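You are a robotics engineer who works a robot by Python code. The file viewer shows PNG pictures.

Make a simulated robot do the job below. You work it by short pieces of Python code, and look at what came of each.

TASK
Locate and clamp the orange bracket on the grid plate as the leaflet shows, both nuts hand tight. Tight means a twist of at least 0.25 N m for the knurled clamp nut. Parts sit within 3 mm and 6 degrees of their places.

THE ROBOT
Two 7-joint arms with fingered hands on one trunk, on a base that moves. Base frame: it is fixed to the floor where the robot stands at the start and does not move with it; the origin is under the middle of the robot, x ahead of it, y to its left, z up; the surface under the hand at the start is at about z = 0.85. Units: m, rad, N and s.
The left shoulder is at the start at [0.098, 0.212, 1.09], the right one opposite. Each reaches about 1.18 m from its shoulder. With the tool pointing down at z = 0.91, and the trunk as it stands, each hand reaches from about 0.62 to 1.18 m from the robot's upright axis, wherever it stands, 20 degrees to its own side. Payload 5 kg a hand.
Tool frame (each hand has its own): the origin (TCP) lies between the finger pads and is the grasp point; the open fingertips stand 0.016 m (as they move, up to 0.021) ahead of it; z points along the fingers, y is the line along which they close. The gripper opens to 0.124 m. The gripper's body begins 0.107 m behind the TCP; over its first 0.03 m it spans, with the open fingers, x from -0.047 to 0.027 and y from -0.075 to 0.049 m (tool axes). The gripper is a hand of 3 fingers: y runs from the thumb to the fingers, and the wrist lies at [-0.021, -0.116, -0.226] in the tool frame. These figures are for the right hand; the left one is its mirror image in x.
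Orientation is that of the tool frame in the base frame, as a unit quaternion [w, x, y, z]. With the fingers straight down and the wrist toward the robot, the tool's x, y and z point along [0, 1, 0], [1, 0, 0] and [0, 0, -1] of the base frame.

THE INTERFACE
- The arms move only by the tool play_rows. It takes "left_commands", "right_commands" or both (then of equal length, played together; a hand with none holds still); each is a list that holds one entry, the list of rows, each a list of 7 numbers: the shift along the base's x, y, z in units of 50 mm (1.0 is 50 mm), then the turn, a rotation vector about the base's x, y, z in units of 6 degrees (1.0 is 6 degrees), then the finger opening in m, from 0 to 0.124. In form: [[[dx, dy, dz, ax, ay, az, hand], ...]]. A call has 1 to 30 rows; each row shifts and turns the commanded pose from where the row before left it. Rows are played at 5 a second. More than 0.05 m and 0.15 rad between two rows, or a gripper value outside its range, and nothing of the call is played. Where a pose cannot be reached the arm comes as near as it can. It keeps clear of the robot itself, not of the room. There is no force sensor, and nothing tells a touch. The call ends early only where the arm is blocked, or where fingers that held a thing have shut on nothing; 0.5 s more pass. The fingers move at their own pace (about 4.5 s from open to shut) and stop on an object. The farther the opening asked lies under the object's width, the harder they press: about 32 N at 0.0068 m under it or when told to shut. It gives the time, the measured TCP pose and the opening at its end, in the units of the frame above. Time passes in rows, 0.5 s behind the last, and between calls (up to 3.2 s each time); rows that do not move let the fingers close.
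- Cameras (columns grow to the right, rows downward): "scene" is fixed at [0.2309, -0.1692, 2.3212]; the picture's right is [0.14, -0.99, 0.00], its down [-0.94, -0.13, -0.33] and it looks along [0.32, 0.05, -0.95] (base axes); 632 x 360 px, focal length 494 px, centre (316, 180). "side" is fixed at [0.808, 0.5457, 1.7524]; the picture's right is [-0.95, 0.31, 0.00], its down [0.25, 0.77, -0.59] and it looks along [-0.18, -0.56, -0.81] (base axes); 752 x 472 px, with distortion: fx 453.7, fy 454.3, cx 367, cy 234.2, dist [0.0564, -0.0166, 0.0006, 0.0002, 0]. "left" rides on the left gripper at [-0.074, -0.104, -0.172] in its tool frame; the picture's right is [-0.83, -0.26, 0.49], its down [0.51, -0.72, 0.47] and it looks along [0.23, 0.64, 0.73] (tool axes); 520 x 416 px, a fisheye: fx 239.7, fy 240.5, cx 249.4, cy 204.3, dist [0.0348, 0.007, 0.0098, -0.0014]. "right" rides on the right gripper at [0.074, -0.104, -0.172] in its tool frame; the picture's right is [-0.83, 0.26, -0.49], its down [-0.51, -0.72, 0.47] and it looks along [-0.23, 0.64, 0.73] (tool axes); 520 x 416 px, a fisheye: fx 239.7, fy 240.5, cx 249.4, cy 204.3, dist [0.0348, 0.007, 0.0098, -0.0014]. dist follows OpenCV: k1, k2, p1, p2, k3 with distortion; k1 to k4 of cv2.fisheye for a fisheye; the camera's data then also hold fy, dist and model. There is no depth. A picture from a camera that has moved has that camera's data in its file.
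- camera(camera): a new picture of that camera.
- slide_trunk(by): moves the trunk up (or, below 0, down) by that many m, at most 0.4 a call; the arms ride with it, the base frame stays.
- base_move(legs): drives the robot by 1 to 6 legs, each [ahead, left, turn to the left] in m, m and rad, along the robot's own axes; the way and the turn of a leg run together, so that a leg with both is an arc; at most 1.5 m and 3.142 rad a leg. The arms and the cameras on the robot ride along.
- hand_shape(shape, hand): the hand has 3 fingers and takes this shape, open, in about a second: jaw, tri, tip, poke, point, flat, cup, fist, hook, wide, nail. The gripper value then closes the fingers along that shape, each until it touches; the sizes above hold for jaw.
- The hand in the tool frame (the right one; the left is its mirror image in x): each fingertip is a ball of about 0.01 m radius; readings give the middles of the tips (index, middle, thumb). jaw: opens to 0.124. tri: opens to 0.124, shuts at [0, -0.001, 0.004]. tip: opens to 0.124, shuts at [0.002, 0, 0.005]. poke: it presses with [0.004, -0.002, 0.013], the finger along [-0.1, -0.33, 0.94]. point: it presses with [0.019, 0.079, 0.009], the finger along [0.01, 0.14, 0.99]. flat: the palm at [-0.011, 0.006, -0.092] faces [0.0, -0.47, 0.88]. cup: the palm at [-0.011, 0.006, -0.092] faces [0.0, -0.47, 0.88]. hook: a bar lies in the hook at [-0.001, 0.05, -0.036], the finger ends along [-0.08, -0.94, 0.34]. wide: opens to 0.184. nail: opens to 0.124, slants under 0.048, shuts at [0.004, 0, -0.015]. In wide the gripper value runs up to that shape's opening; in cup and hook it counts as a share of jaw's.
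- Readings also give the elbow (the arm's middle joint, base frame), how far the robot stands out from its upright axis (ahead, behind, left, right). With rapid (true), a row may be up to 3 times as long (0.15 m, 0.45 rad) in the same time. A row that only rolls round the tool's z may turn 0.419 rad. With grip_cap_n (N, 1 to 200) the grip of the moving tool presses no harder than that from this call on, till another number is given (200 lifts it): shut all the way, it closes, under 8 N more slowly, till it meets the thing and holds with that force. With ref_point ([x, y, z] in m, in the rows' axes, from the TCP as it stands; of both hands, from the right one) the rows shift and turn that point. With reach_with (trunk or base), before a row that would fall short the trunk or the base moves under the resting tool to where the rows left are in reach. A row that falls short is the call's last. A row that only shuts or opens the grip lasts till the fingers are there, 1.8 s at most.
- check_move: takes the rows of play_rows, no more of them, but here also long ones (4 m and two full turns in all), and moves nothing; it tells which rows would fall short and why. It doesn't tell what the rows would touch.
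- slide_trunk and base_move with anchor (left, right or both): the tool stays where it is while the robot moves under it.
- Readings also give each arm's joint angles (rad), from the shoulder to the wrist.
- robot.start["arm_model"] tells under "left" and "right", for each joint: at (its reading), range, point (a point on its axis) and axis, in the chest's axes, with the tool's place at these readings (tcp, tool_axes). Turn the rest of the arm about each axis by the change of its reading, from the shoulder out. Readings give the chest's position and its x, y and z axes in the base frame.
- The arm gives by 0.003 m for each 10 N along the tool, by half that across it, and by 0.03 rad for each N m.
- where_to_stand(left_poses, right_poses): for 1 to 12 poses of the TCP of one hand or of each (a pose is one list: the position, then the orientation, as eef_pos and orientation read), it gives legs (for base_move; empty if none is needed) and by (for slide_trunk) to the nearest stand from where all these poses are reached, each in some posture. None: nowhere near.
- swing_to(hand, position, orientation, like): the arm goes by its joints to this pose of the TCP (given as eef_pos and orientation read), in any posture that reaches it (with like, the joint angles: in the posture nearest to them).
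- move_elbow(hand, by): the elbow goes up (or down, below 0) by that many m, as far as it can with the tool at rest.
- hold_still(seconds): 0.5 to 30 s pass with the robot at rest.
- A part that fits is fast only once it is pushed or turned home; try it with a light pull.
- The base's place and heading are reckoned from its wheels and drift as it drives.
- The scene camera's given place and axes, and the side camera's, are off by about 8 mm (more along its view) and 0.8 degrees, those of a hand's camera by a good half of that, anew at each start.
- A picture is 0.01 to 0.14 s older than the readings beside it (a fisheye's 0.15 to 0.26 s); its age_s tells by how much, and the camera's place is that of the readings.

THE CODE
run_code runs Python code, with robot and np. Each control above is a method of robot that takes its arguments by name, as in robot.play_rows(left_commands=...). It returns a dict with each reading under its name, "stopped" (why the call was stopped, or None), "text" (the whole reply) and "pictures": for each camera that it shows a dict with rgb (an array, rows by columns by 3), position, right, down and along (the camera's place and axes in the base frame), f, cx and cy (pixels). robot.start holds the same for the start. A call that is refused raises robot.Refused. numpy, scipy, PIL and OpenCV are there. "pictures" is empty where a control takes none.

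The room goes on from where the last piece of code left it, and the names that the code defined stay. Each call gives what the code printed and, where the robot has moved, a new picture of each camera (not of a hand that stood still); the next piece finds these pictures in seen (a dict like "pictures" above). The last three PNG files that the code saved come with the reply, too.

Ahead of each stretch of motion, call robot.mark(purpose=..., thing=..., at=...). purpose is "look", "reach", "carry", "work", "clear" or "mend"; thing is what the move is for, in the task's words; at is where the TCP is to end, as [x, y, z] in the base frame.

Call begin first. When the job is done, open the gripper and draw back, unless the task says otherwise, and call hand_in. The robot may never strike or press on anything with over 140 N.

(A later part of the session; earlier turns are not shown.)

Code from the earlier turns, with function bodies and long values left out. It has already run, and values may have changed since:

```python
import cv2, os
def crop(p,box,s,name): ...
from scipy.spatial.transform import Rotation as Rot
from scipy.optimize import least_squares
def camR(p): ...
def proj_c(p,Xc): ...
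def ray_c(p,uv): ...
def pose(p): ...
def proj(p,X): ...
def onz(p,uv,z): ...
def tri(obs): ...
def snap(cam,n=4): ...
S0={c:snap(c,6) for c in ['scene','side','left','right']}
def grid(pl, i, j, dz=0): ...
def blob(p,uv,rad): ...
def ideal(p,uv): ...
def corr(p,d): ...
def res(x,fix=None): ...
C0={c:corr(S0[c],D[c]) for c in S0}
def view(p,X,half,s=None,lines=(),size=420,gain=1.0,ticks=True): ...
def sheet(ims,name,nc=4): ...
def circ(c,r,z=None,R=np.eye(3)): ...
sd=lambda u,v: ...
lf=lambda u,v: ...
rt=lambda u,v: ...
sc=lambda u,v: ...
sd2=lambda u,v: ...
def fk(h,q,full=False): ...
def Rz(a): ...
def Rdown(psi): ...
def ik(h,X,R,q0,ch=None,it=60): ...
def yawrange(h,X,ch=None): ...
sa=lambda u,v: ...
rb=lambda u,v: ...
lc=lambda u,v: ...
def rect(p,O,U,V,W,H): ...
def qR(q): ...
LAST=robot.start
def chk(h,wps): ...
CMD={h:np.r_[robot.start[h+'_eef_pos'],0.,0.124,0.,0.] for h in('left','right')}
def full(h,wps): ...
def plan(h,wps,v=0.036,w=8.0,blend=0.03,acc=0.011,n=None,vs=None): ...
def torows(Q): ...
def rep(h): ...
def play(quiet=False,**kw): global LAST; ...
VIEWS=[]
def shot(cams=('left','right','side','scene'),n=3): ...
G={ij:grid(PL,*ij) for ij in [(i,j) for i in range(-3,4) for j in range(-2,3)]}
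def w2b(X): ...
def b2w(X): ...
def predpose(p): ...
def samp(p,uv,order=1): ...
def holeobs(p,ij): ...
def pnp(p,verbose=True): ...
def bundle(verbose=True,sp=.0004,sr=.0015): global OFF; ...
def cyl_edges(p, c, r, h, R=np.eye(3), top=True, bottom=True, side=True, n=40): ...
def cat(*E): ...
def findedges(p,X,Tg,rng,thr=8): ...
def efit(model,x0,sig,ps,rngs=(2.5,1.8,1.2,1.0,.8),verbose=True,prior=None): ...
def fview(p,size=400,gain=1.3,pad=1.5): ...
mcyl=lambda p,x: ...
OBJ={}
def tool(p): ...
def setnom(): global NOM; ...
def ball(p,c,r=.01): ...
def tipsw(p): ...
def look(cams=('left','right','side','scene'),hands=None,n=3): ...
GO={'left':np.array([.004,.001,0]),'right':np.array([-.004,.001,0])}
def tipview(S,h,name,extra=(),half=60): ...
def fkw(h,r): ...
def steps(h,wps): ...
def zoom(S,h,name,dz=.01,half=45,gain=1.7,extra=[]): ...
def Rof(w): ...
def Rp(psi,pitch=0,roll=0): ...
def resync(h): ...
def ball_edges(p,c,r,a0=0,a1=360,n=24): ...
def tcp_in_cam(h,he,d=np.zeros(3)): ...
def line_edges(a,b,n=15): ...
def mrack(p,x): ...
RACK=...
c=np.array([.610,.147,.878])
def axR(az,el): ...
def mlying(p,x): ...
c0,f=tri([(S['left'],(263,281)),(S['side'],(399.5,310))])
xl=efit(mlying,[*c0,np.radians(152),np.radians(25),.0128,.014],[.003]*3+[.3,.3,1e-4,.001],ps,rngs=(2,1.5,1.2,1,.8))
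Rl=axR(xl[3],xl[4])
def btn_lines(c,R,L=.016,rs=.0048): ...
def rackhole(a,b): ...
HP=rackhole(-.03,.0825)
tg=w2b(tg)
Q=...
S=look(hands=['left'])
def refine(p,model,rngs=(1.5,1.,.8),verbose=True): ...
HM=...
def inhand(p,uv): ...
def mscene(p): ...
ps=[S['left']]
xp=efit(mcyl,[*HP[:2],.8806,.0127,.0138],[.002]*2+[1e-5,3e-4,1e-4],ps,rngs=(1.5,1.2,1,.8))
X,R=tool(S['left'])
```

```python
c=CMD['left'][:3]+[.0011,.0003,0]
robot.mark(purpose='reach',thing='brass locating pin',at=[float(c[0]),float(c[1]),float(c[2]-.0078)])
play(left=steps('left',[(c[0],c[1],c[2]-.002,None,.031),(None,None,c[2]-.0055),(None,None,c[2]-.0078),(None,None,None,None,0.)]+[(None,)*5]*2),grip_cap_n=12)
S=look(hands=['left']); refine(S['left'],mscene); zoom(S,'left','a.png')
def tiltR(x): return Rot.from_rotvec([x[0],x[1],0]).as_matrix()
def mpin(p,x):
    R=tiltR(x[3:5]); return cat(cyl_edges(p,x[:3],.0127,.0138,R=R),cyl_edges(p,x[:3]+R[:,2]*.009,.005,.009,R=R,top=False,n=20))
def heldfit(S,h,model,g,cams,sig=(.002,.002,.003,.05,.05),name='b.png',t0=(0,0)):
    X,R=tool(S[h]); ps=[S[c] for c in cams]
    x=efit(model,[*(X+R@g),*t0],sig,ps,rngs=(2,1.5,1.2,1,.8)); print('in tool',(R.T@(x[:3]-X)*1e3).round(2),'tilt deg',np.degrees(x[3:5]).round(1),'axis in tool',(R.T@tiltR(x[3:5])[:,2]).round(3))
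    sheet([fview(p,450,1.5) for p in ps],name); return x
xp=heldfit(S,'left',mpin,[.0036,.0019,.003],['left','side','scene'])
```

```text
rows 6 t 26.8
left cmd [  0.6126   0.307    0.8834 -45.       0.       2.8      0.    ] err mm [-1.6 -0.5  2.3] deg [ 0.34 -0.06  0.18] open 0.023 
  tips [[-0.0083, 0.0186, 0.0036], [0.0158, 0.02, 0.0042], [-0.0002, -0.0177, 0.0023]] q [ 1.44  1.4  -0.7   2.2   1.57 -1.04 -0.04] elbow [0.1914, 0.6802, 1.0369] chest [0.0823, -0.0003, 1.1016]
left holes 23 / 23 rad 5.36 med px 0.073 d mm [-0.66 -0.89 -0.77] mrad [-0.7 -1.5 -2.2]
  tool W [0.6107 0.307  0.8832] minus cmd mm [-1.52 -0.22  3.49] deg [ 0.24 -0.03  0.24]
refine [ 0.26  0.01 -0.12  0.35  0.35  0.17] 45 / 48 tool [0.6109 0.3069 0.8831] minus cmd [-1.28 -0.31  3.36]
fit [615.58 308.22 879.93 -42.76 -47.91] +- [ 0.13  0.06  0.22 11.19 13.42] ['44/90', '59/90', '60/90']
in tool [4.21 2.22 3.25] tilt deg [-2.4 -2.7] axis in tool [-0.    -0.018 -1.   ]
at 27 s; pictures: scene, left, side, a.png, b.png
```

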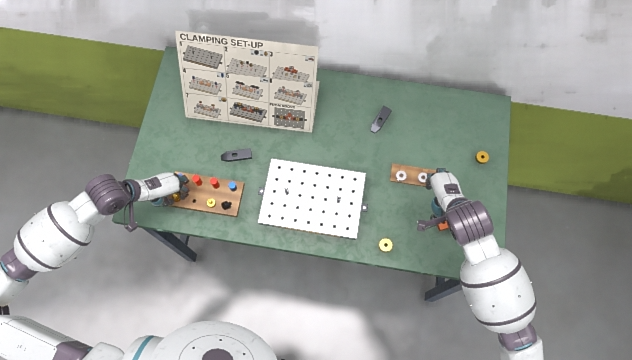

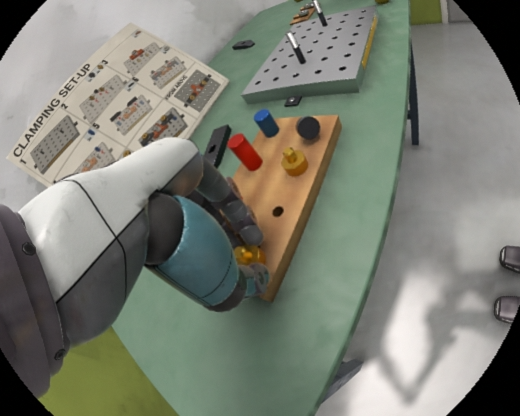

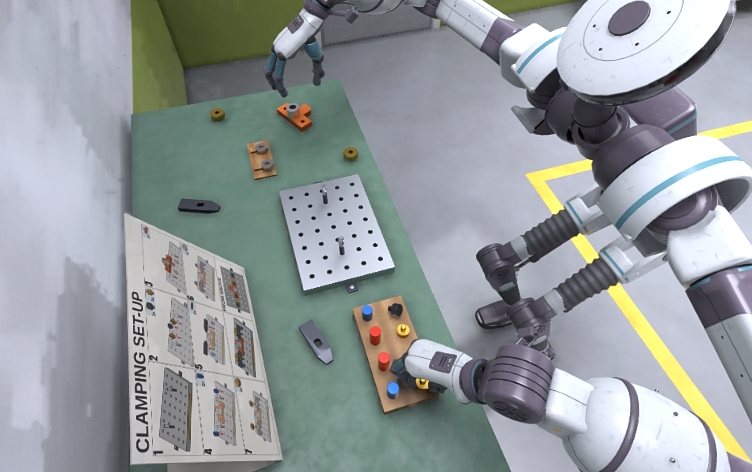

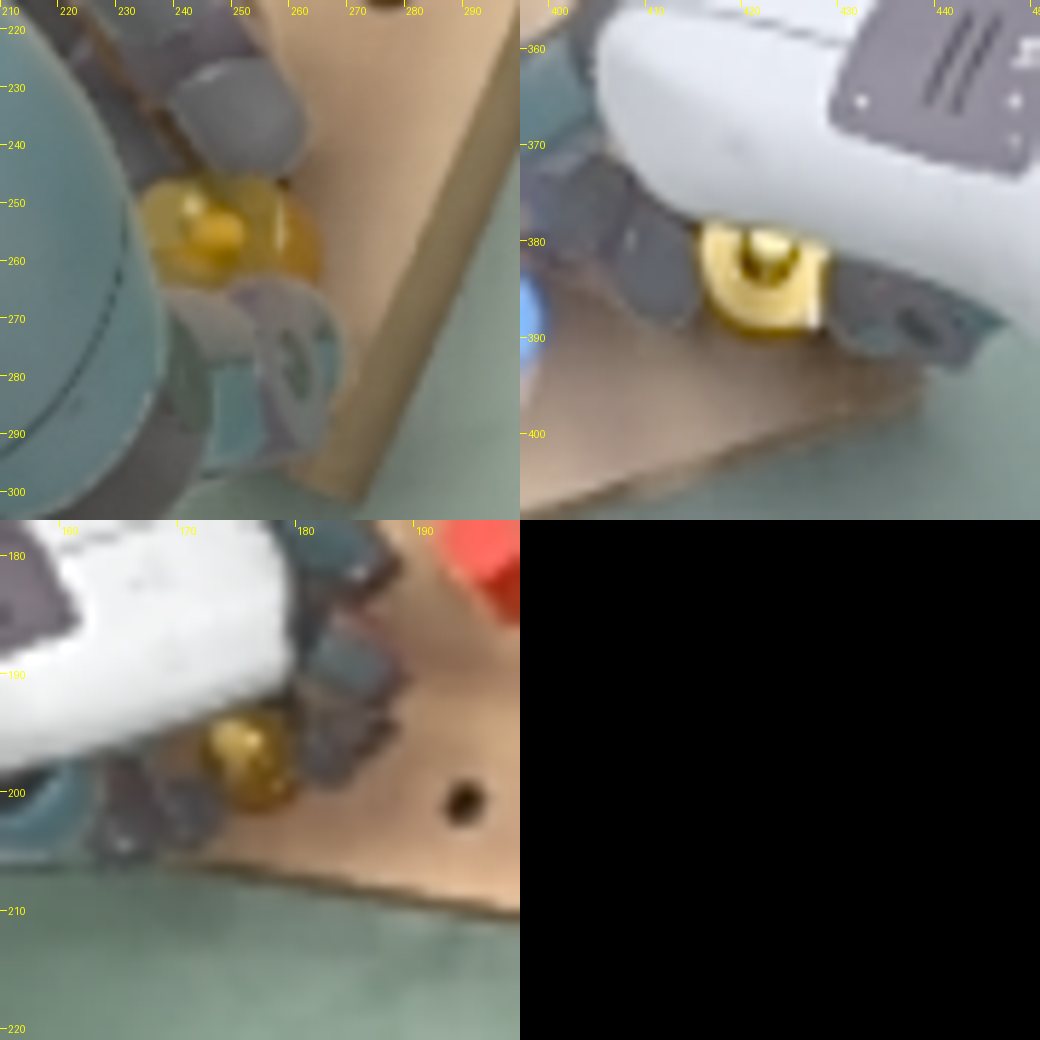

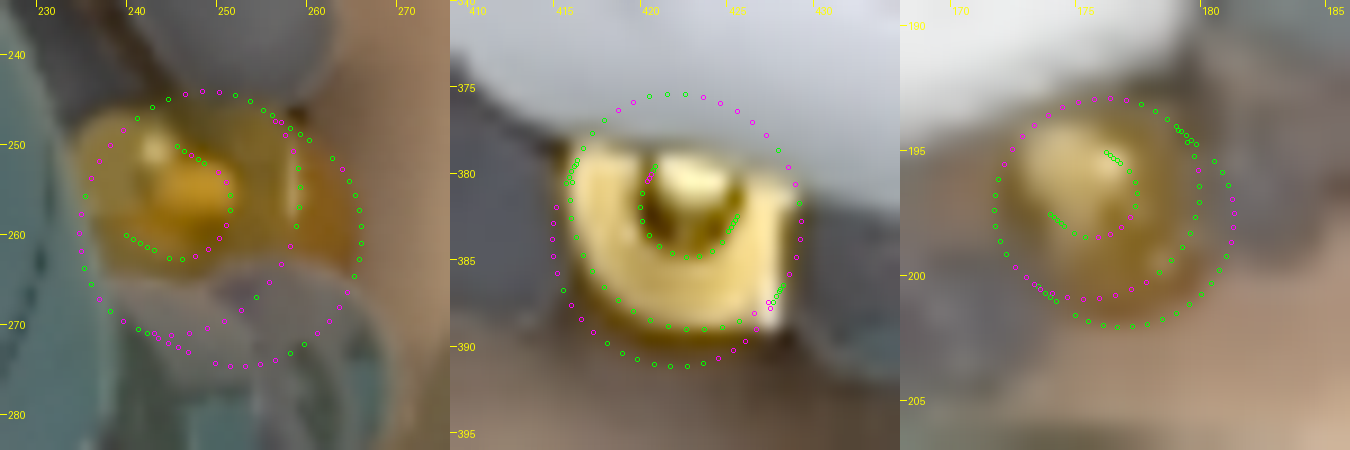

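```python
Sg=S; seq=[S]
robot.mark(purpose='carry',thing='brass locating pin',at=[.677,-.149,.893])
z=CMD['left'][2]
play(left=steps('left',[(None,)*5,(None,)*5,(None,None,z+.003),(None,None,z+.006),(None,None,z+.009)]))
S=look(hands=['left']); seq.append(S)
for k in range(2):
    if LAST['stopped']: break
    LAST=robot.hold_still(seconds=.7); print(LAST['t'],LAST['stopped']); rep('left'); S=look(hands=['left']); seq.append(S)
sheet([view(V['left'],(251,256),24,size=400,gain=1.6) for V in seq]+[view(V['side'],(423,381),16,size=400,gain=1.6) for V in seq],'a.png',len(seq))
```

```text
rows 5 t 28.1
left cmd [  0.6126   0.307    0.8924 -45.       0.       2.8      0.    ] err mm [-1.4  0.7  1.8] deg [ 0.23 -0.1   0.29] open 0.0196 
  tips [[-0.0096, 0.0192, 0.005], [0.0158, 0.02, 0.0042], [0.0006, -0.0173, 0.0034]] q [ 1.44  1.4  -0.7   2.2   1.58 -1.05 -0.04] elbow [0.194, 0.6792, 1.0373] chest [0.0827, -0.0001, 1.1016]
left holes 26 / 26 rad 5.38 med px 0.054 d mm [ 1.22  0.03 -3.66] mrad [ 0.5 -1.6 -0.1]
  tool W [0.6114 0.307  0.8883] minus cmd mm [-0.83 -0.2  -0.44] deg [ 0.2  -0.01  0.19]
28.8 None
left cmd [  0.6126   0.307    0.8924 -45.       0.       2.8      0.    ] err mm [-1.4  0.7  1.6] deg [0.25 0.15 0.18] open 0.0196 
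  tips [[-0.0096, 0.0192, 0.005], [0.0158, 0.02, 0.0042], [0.0006, -0.0173, 0.0034]] q [ 1.44  1.4  -0.7   2.2   1.58 -1.05 -0.04] elbow [0.194, 0.6792, 1.0373] chest [0.0827, -0.0001, 1.1016]
left holes 25 / 25 rad 5.36 med px 0.049 d mm [ 0.64 -0.4  -1.49] mrad [ 1.  -3.4 -0.4]
  tool W [0.611  0.3066 0.8903] minus cmd mm [-1.16 -0.61  1.62] deg [ 0.18 -0.05  0.24]
29.5 None
left cmd [  0.6126   0.307    0.8924 -45.       0.       2.8      0.    ] err mm [-1.5  0.7  1.5] deg [0.25 0.15 0.18] open 0.0196 
  tips [[-0.0096, 0.0192, 0.005], [0.0158, 0.02, 0.0042], [0.0006, -0.0173, 0.0034]] q [ 1.44  1.4  -0.7   2.2   1.58 -1.05 -0.04] elbow [0.194, 0.6792, 1.0373] chest [0.0827, -0.0001, 1.1016]
left holes 26 / 26 rad 5.38 med px 0.06 d mm [ 0.48 -0.19 -1.14] mrad [ 0.4 -3.2 -0.5]
  tool W [0.6108 0.3069 0.8906] minus cmd mm [-1.4  -0.29  1.89] deg [ 0.2  -0.02  0.25]
at 30 s; pictures: scene, left, side, a.png
```

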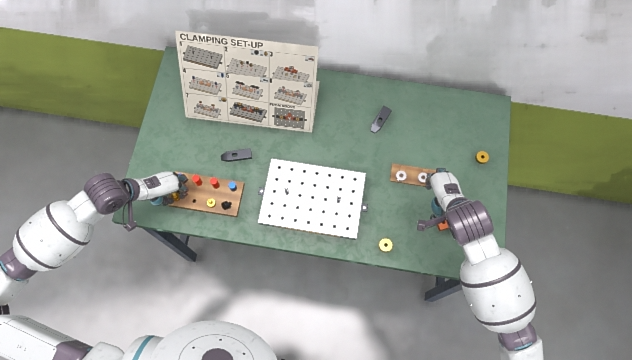

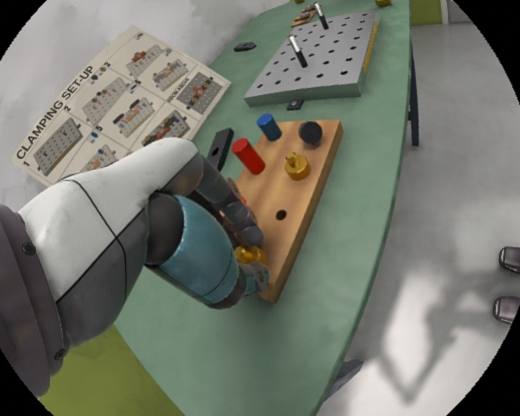

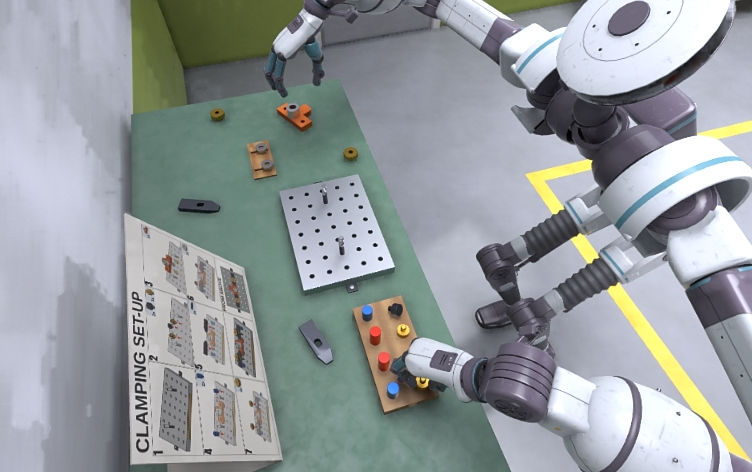

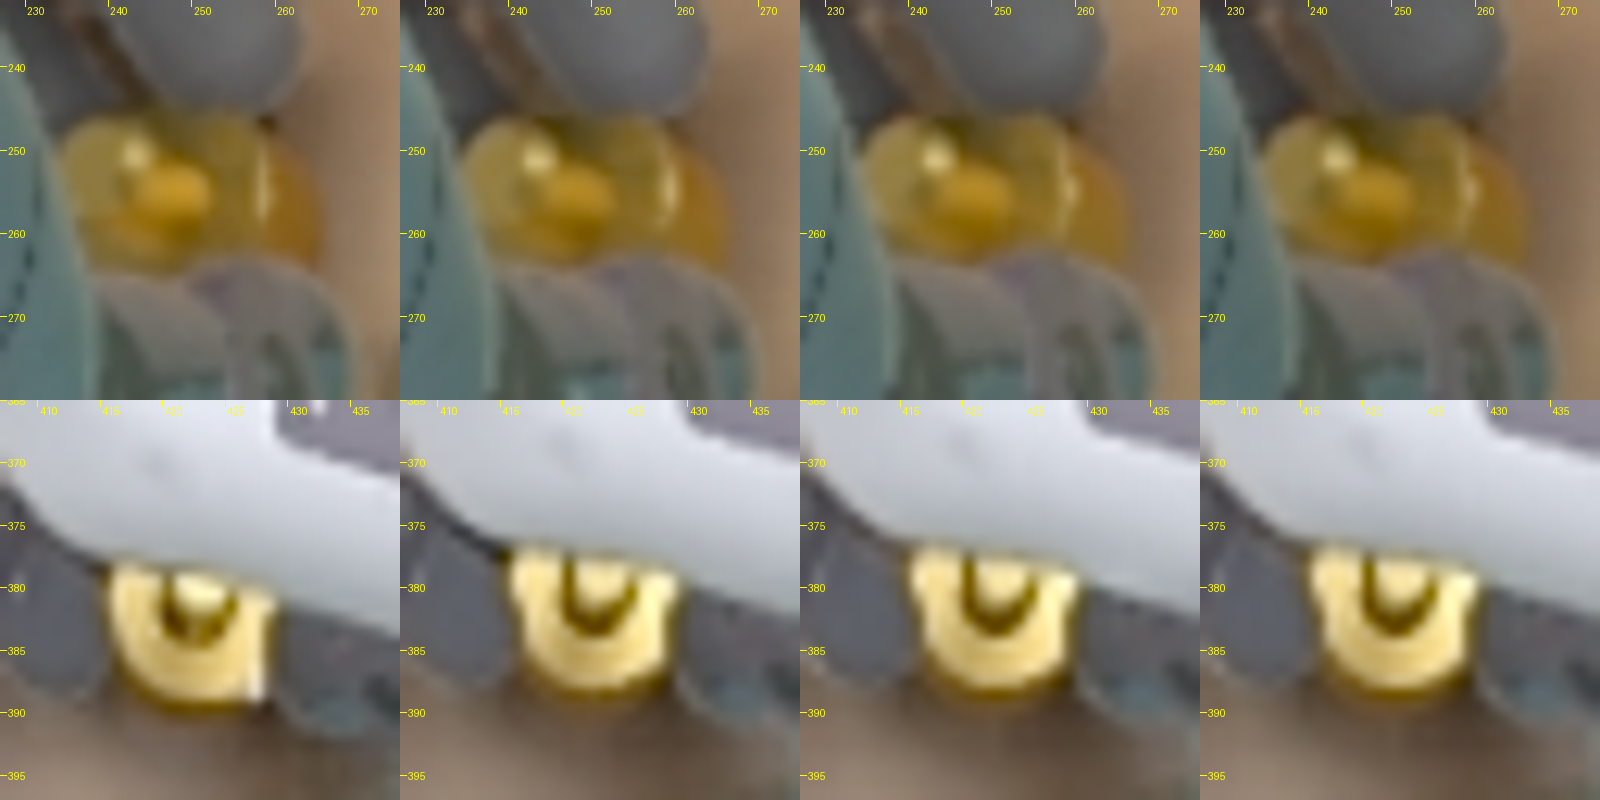

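```python
z=CMD['left'][2]; seq=[S]
play(left=steps('left',[(None,None,z+d) for d in (.001,.0025,.004,.0055,.007,.0085,.010,.010)]))
S=look(hands=['left']); seq.append(S)
sheet([view(V['left'],(251,256),24,size=500,gain=1.6) for V in seq]+[view(V['side'],(423,381),16,size=500,gain=1.6) for V in seq],'a.png',len(seq))
```

```text
rows 8 t 31.2
left cmd [  0.6126   0.307    0.9024 -45.       0.       2.8      0.    ] err mm [-0.7 -0.8  1.2] deg [0.3  0.05 0.18] open 0.0194 
  tips [[-0.0096, 0.0192, 0.005], [0.0158, 0.02, 0.0042], [0.0006, -0.0173, 0.0034]] q [ 1.46  1.4  -0.68  2.2   1.59 -1.07 -0.04] elbow [0.1953, 0.6811, 1.0402] chest [0.0827, -0.0001, 1.1016]
left holes 26 / 26 rad 5.36 med px 0.05 d mm [-0.9  -0.49 -1.76] mrad [ 0.4 -1.7 -0.6]
  tool W [0.6114 0.307  0.8995] minus cmd mm [-0.83 -0.18  0.84] deg [ 0.22 -0.01  0.23]
at 31 s; pictures: scene, left, side, a.png
```

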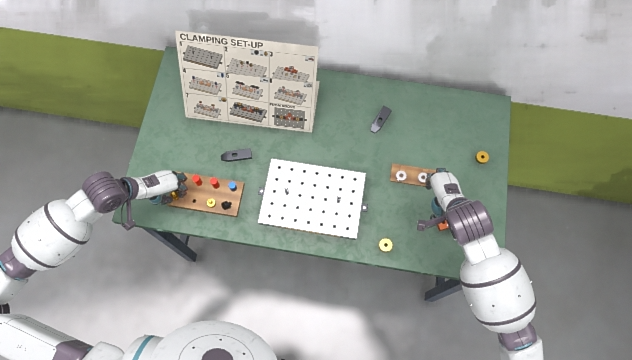

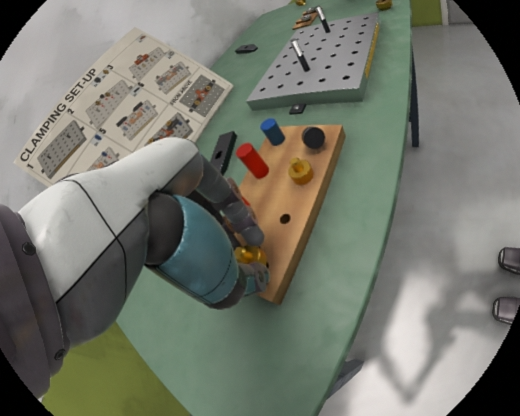

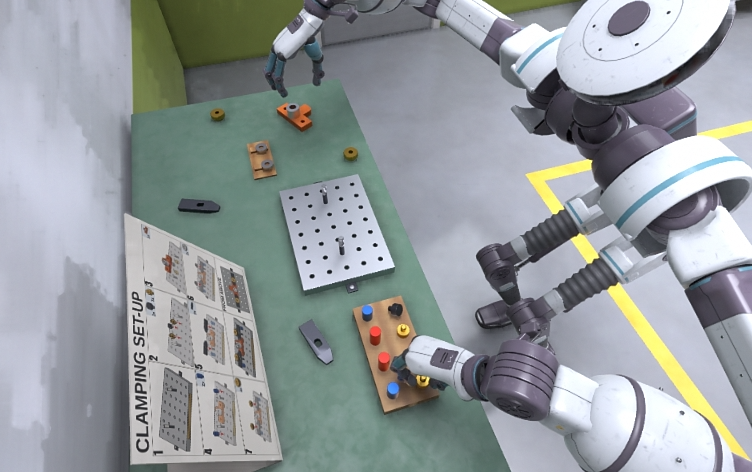

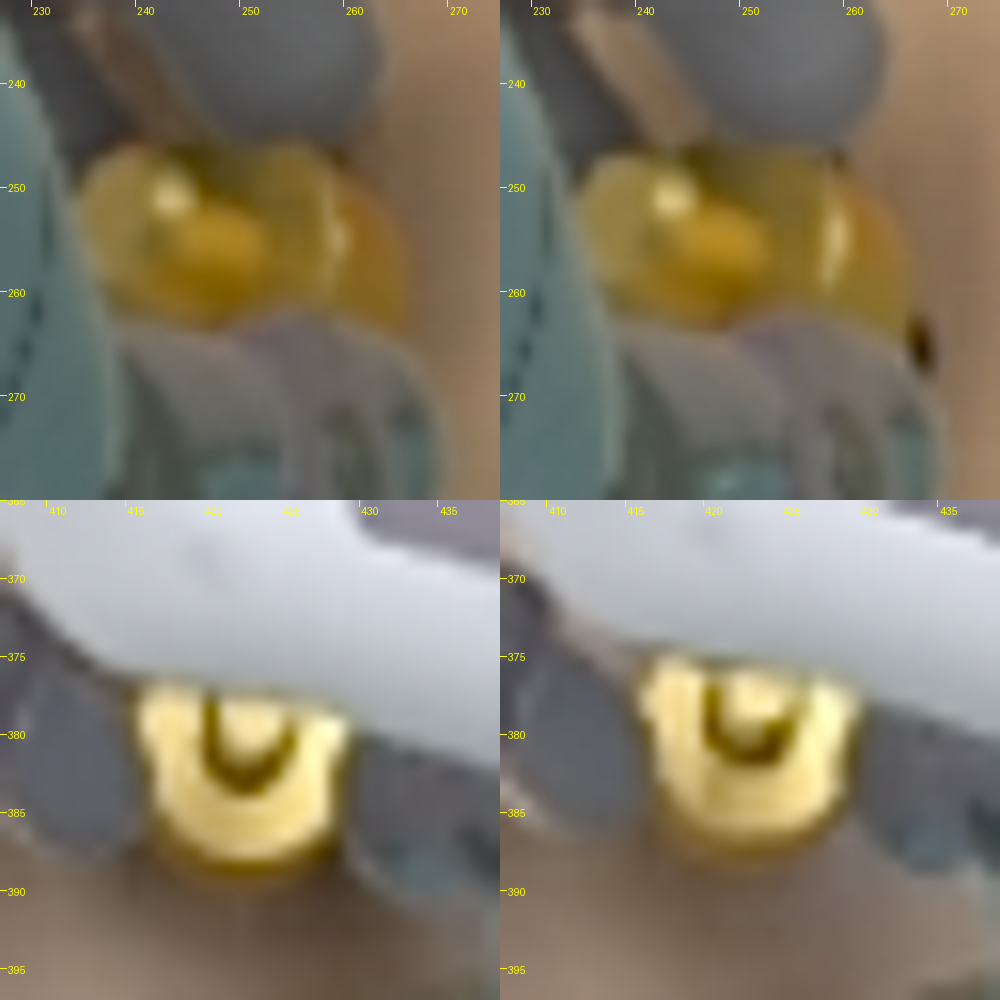

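```python
def sim(h,Q):
    ch=(np.array(LAST['chest position']),np.array(LAST['chest axes']).T); q=np.array(LAST[h+'_joint angles']); out=[]
    for w in Q:
        q,e=ik(h,w[:3],Rof(w),q,ch); pts=ch[0]+fk(h,q,True)[2]@ch[1].T; out.append(np.r_[pts[3],pts[5],e])
    out=np.array(out); print('elbow/wrist/err',out[[0,len(out)//2,-1]].round(3).tolist(),'min elbow z',out[:,2].min().round(3),'q',q.round(2)); return out
Sfree=S
tg=G[(-1,0)]-Rp(-12,2.8)@[.004,.002,.003]; tg[2]=.9125; tg=w2b(tg)
c=CMD['left']
Q=plan('left',[(None,None,c[2]+.006),(c[0],c[1]-.02,.995),(tg[0],tg[1],.995,-12),(*tg,)],vs=[.003,.022,.034,.018],blend=[0,(.045,.05),(.035,.03)],acc=.007); Q=np.vstack([Q,Q[-1:],Q[-1:]])
o=sim('left',Q)
if o[:,2].min()>.925:
    robot.mark(purpose='carry',thing='brass locating pin',at=[float(tg[0]),float(tg[1]),.893])
    play(left=Q); S=look(); zoom(S,'left','a.png')
    xp=heldfit(S,'left',mpin,[.004,.002,.003],['left','side','right','scene'])
```

```text
elbow/wrist/err [[0.195, 0.679, 1.039, 0.538, 0.412, 1.122, 0.0], [0.452, 0.523, 0.997, 0.543, 0.148, 1.215, 0.0], [0.555, 0.313, 0.979, 0.556, -0.102, 1.136, 0.0]] min elbow z 0.979 q [ 1.93  0.28 -1.2   2.01  0.75 -1.78  1.23]
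rows 28 t 36.9
left cmd [  0.6758  -0.149    0.9162 -12.       0.       2.8      0.    ] err mm [ 0.6 -0.   1.1] deg [ 0.17 -0.23  0.56] open 0.0187 
  tips [[-0.0094, 0.0175, 0.0053], [0.0161, 0.0205, 0.0046], [-0.0015, -0.0167, 0.0033]] q [ 1.98  0.3  -1.25  2.    0.78 -1.75  1.28] elbow [0.5571, 0.3181, 1.0031] chest [0.0826, -0.0001, 1.102]
left holes 17 / 17 rad 5.69 med px 0.033 d mm [ 0.94 -0.65 -0.8 ] mrad [-2.8 -1.8  1.5]
  tool W [ 0.6763 -0.1485  0.9147] minus cmd mm [0.91 0.27 2.18] deg [ 0.41 -0.25  0.54]
right holes 13 / 13 rad 5.7 med px 0.047 d mm [-0.27 -1.21 -1.68] mrad [ 2.1 -1.6  1.3]
  tool W [ 0.6647 -0.4405  1.0376] minus cmd mm [ 0.   -0.66  1.3 ] deg [-0.01 -0.28 -0.31]
fit [ 679.2  -144.63  910.39  -76.18  -52.84] +- [ 0.12  0.1   0.19 11.1  12.11] ['40/90', '46/90', '39/90', '24/90']
in tool [4.36 1.81 4.43] tilt deg [-4.4 -3. ] axis in tool [ 0.072 -0.015 -0.997]
at 37 s; pictures: scene, left, side, a.png, b.png
```

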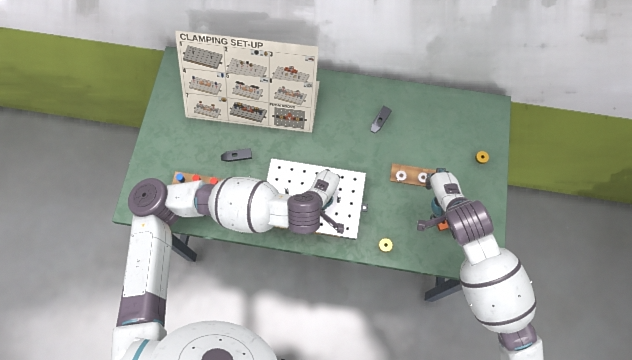

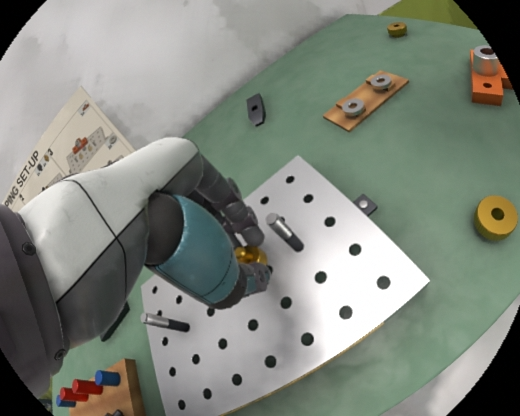

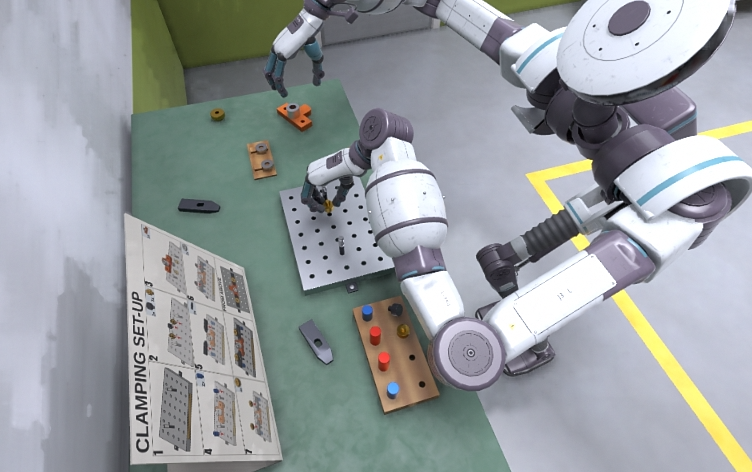

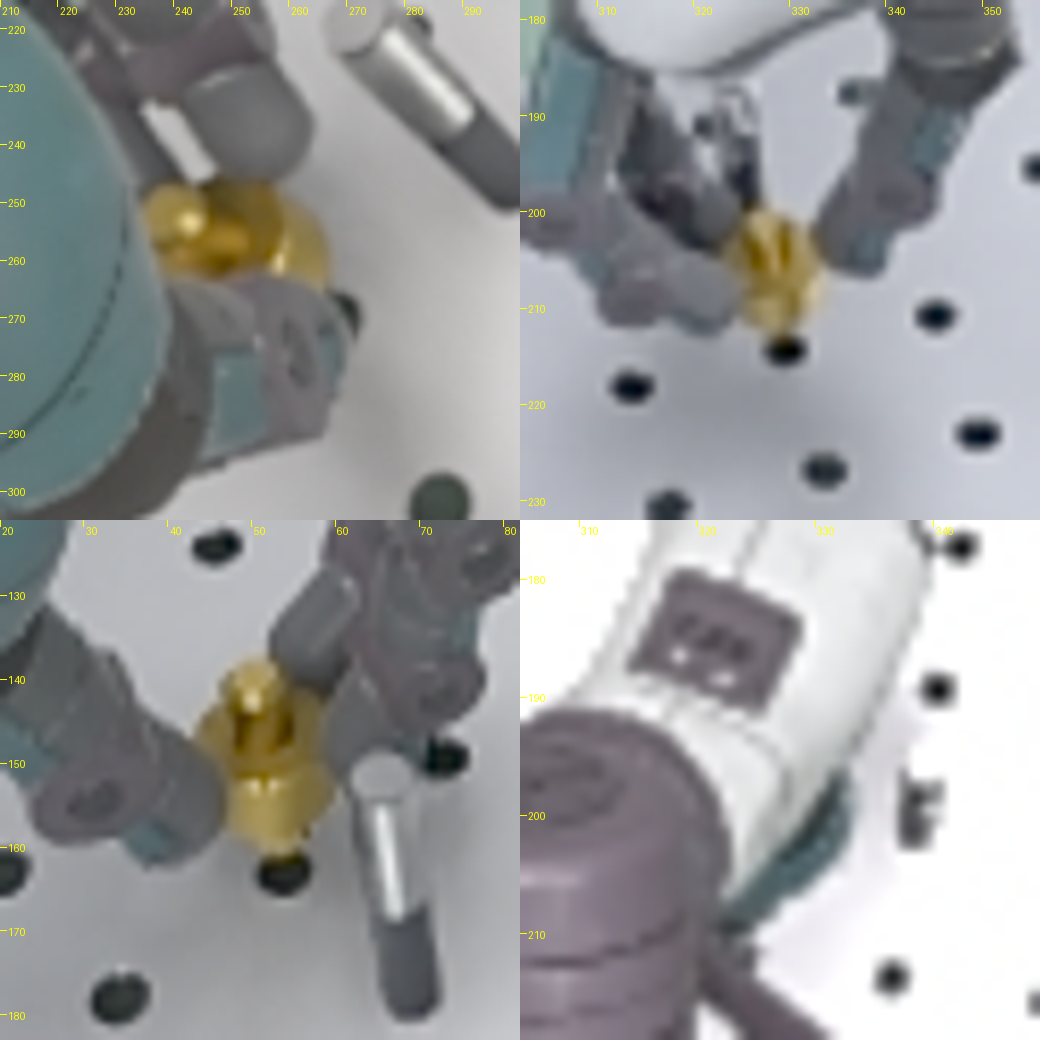

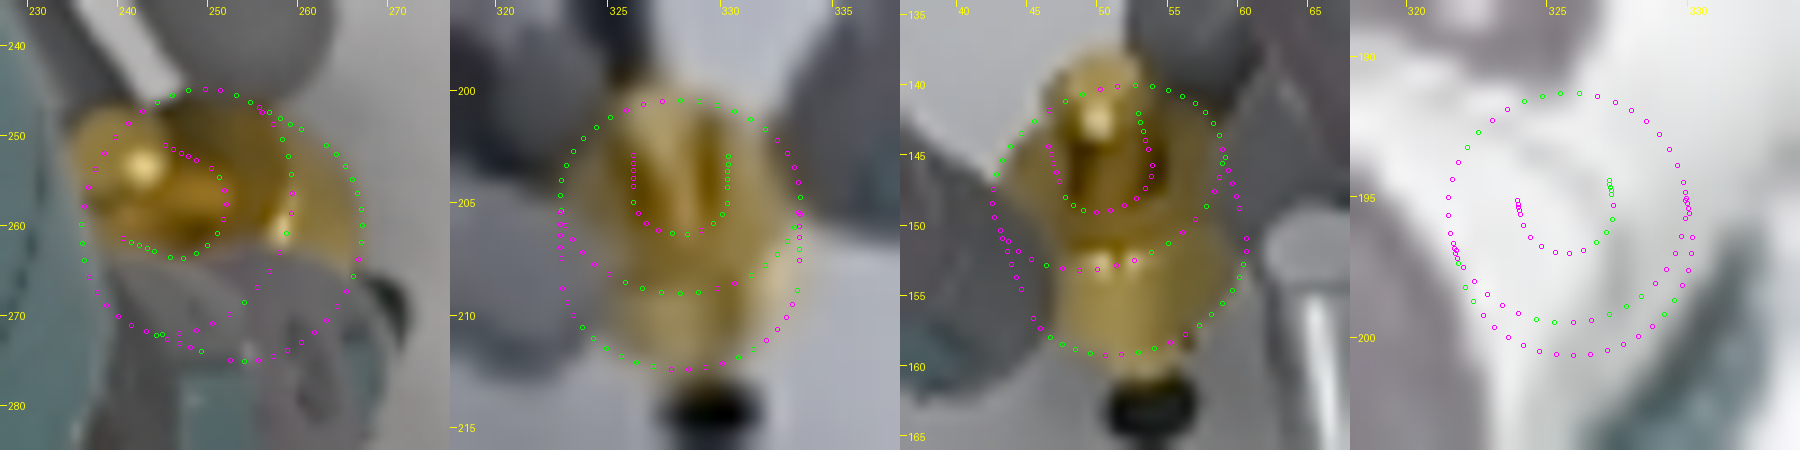

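```python
def hidden(p,X,solids):
    T=pose(p)[1]; d=T-X; d/=np.linalg.norm(d,axis=1,keepdims=True); Y=X[:,None]+d[:,None]*np.r_[np.arange(0,.04,.001),np.arange(.04,.16,.004)][None,:,None]; hid=np.zeros(len(X),bool)
    for s in solids:
        a,b,r=s[1:]; ab=b-a; t=((Y-a)@ab)/(ab@ab)
        if s[0]=='cap': hid|=(np.linalg.norm(Y-a-np.clip(t,0,1)[...,None]*ab,axis=2)<r).any(1)
        else: hid|=((np.linalg.norm(Y-a-t[...,None]*ab,axis=2)<r)&(t>0)&(t<1)).any(1)
    return hid
def handsolids(p,m=.0015):
    X,R=tool(p); sx=1 if p['cam']=='left' else -1; t=p['tips']; w=lambda v:X+R@np.array(v); out=[]
    for k in (0,1):
        a=t[k]; b=a+[0,.009,-.016]; c=a+[sx*.002,.024,-.036]; d=np.array([a[0]+sx*.005,.03,-.082])
        out+=[('cap',w(a),w(b),.009+m),('cap',w(b),w(c),.012+m),('cap',w(c),w(d),.012+m)]
    a=t[2]; b=a+[-sx*.002,-.008,-.018]; c=np.array([-sx*.004,a[1]*.6-.028,-.048]); d=np.array([0,-.045,-.1])
    out+=[('cap',w(a),w(b),.01+m),('cap',w(b),w(c),.0135+m),('cap',w(c),w(d),.017+m),('cap',w([sx*.012,.02,-.09]),w([sx*.015,-.08,-.17]),.026),('cap',w([sx*.02,-.08,-.18]),w([sx*.021,-.116,-.226]),.05)]
    return out
def studs(): return [('cyl',G[(i,0)],G[(i,0)]+[0,0,.063],.007) for i in(-2,2)]
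_fe=findedges
def findedges(p,X,Tg,rng,thr=8):
    e,nr,ok=_fe(p,X,Tg,rng,thr); so=p.get('occ',[])+p.get('self',[])
    if so: ok&=~hidden(p,X,so)
    return e,nr,ok
PIN=dict(r=.0127,h=.0138,pr=.005,ph=.0095,tr=.0038,th=.013,L=.014,sr=.004)
def mpin(p,x,**k):
    d={**PIN,**k}; R=tiltR(x[3:5]); a=R[:,2]; c=np.array(x[:3])
    p['self']=[('cyl',c-a*.0003,c-a*(d['h']-.0003),d['r']-.0003),('cyl',c+a*.0005,c+a*d['ph'],d['pr']-.0003),('cyl',c+a*.0005,c+a*(d['th']-.0003),d['tr']-.0002)]
    E=[cyl_edges(p,c,d['r'],d['h'],R=R),cyl_edges(p,c+a*d['ph'],d['pr'],d['ph'],R=R,top=False,n=14),cyl_edges(p,c+a*d['th'],d['tr'],0,R=R,bottom=False,side=False,n=24)]
    E[2]=(E[2][0][5:20],E[2][1][5:20])
    if d['L']: E.append(cyl_edges(p,c-a*d['h'],d['sr'],d['L'],R=R,top=False,side=False,n=24))
    return cat(*E)
ps=[VIEWS[14]['left'],Sfree['left'],VIEWS[13]['left'],VIEWS[8]['left'],C0['side']]
for p in ps: p.pop('mask',None)
x=efit(lambda p,x:mpin(p,[*x[:3],0,0],r=x[3],h=x[4],pr=x[5],tr=x[6],th=x[7],L=0),[*OBJ['pinR'][:3],.0127,.0138,.005,.0038,.013],[.001]*8,ps,rngs=(1.5,1.2,1,.8))
sheet([fview(p,400,1.5) for p in ps],'a.png',3)
PIN.update(r=x[3],h=x[4],pr=x[5],tr=x[6],th=x[7])
def occl(S,h):
    for c in S: S[c]['occ']=handsolids(S[h])+studs()
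occl(S,'left')
xp=heldfit(S,'left',mpin,[.004,.002,.003],['left','side','right'])
print('shank end - hole',(xp[:3]-tiltR(xp[3:5])[:,2]*.028-G[(-1,0)])*1e3,'top',(xp[:3]-G[(-1,0)])*1e3)
```

```text
fit [613.38 198.11 880.96  12.66  13.6    5.57   3.72  13.93] +- [0.05 0.04 0.1  0.04 0.15 0.06 0.08 0.18] ['81/102', '77/102', '83/102', '80/102', '85/102']
fit [ 680.17 -145.09  910.45  -50.32   67.61] +- [0.11 0.1  0.16 6.61 6.3 ] ['28/114', '56/114', '61/114']
in tool [4.1  2.85 4.42] tilt deg [-2.9  3.9] axis in tool [ 0.07   0.108 -0.992]
shank end - hole [-0.0735 -1.1648 10.5408] top [ 1.8173  0.2425 38.4414]
at 37 s; pictures: a.png, b.png
```

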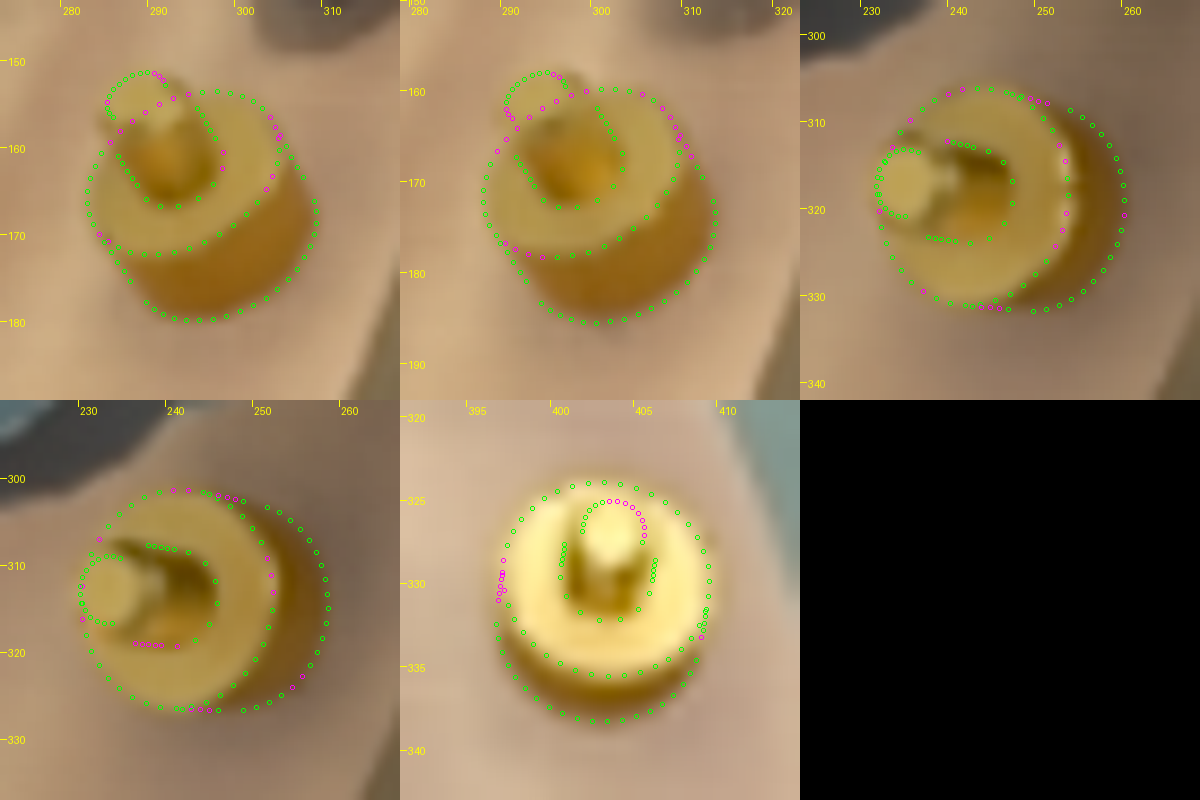

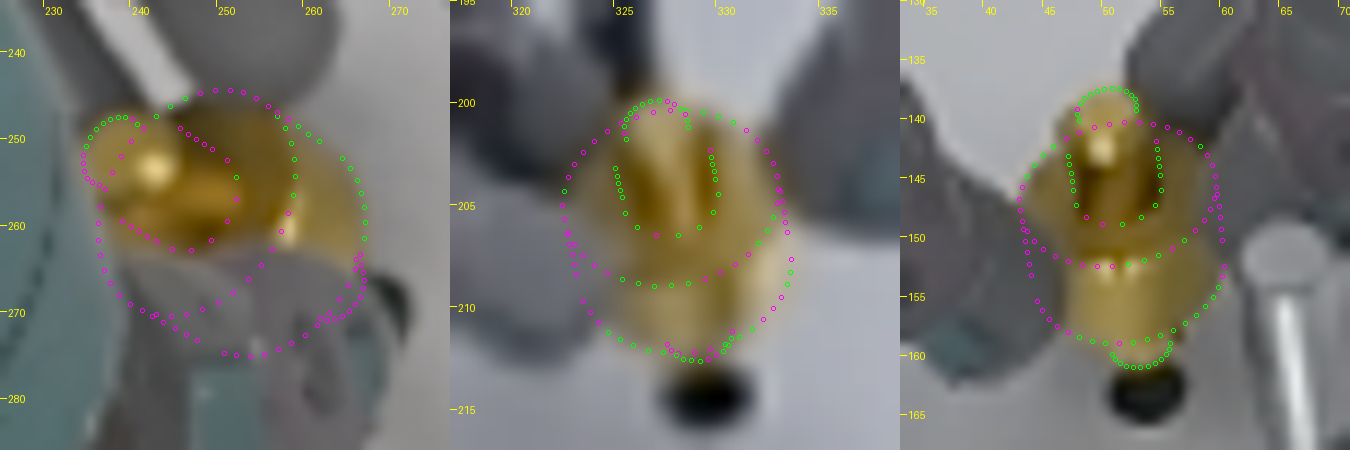

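```python
def yel(p):
    q=dict(p); a=p['rgbf']; y=np.clip((a[...,0]-a[...,2])/(a[...,0]+10)*400,0,255); q['rgb']=np.repeat(y[...,None],3,2).astype(np.uint8); return q
sheet([view(V['left'],(251,256),20,size=400,gain=1.6) for V in (Sg,Sfree,S)]+[view(yel(V['left']),(251,256),20,size=400) for V in (Sg,Sfree,S)]+[view(yel(S['right']),(52,150),14,size=400),view(S['right'],(52,152),16,size=400,gain=1.5),view(yel(S['side']),(328,207),10,size=400)],'a.png',3)
ims=[]
for V in (Sg,Sfree):
    occl(V,'left'); heldfit(V,'left',lambda p,x:mpin(p,x,L=0),[.004,.002,.003],['left','side','scene'],name='c.png')
for cams in (['left','side'],['left','right'],['side','right'],['left','side','right']):
    for L in (0,.014):
        xp=heldfit(S,'left',lambda p,x:mpin(p,x,L=L),[.004,.002,.0035],cams); print('   end',((xp[:3]-tiltR(xp[3:5])[:,2]*.028-G[(-1,0)])*1e3).round(2))
```

```text
fit [615.65 307.59 880.52  30.72  19.55] +- [ 0.17  0.11  0.24  9.06 11.85] ['31/102', '22/102', '39/102']
in tool [3.81 2.74 2.68] tilt deg [1.8 1.1] axis in tool [-0.005  0.082 -0.997]
fit [616.35 308.05 896.22  16.71 106.54] +- [ 0.16  0.11  0.26 11.49 15.37] ['30/102', '29/102', '47/102']
in tool [4.22 2.64 3.46] tilt deg [1.  6.1] axis in tool [ 0.066  0.133 -0.989]
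fit [ 680.09 -145.14  910.6   -42.77   63.84] +- [ 0.19  0.11  0.23 12.68 14.62] ['28/102', '49/102']
in tool [4.04 2.79 4.26] tilt deg [-2.5  3.7] axis in tool [ 0.062  0.105 -0.992]
   end [-0.05 -1.   10.68]
fit [ 680.11 -145.15  910.55  -35.96   67.33] +- [ 0.18  0.1   0.21  9.88 12.1 ] ['28/114', '60/114']
in tool [4.03 2.81 4.32] tilt deg [-2.1  3.9] axis in tool [ 0.056  0.11  -0.992]
   end [-0.13 -0.82 10.62]
fit [ 680.19 -145.16  910.51  -47.3    69.82] +- [ 0.18  0.15  0.28 10.97 12.51] ['28/102', '49/102']
in tool [4.04 2.88 4.36] tilt deg [-2.7  4. ] axis in tool [ 0.068  0.11  -0.992]
   end [-0.12 -1.15 10.6 ]
fit [ 680.21 -145.13  910.45  -50.12   70.14] +- [0.15 0.14 0.24 7.03 6.31] ['28/114', '61/114']
in tool [4.08 2.9  4.42] tilt deg [-2.9  4. ] axis in tool [ 0.071  0.11  -0.991]
   end [-0.1  -1.2  10.55]
fit [ 680.02 -145.24  910.48  -72.56   67.11] +- [ 0.16  0.17  0.2  15.79 17.38] ['53/102', '47/102']
in tool [3.92 2.74 4.38] tilt deg [-4.2  3.8] axis in tool [ 0.092  0.103 -0.99 ]
   end [-0.21 -1.94 10.61]
fit [ 680.09 -145.05  910.34  -49.59   64.49] +- [0.12 0.15 0.19 8.13 6.69] ['59/114', '61/114']
in tool [4.12 2.76 4.53] tilt deg [-2.8  3.7] axis in tool [ 0.069  0.105 -0.992]
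   end [-0.07 -1.11 10.43]
fit [ 680.16 -145.14  910.51  -56.2    64.53] +- [ 0.13  0.1   0.17  9.74 11.68] ['27/102', '49/102', '50/102']
in tool [4.05 2.85 4.36] tilt deg [-3.2  3.7] axis in tool [ 0.076  0.103 -0.992]
   end [ 0.   -1.38 10.61]
fit [ 680.15 -145.09  910.43  -50.84   68.65] +- [0.1  0.1  0.16 6.51 5.96] ['27/114', '58/114', '61/114']
in tool [4.1  2.83 4.44] tilt deg [-2.9  3.9] axis in tool [ 0.071  0.108 -0.992]
   end [-0.12 -1.17 10.52]
at 37 s; pictures: a.png, c.png, b.png
```

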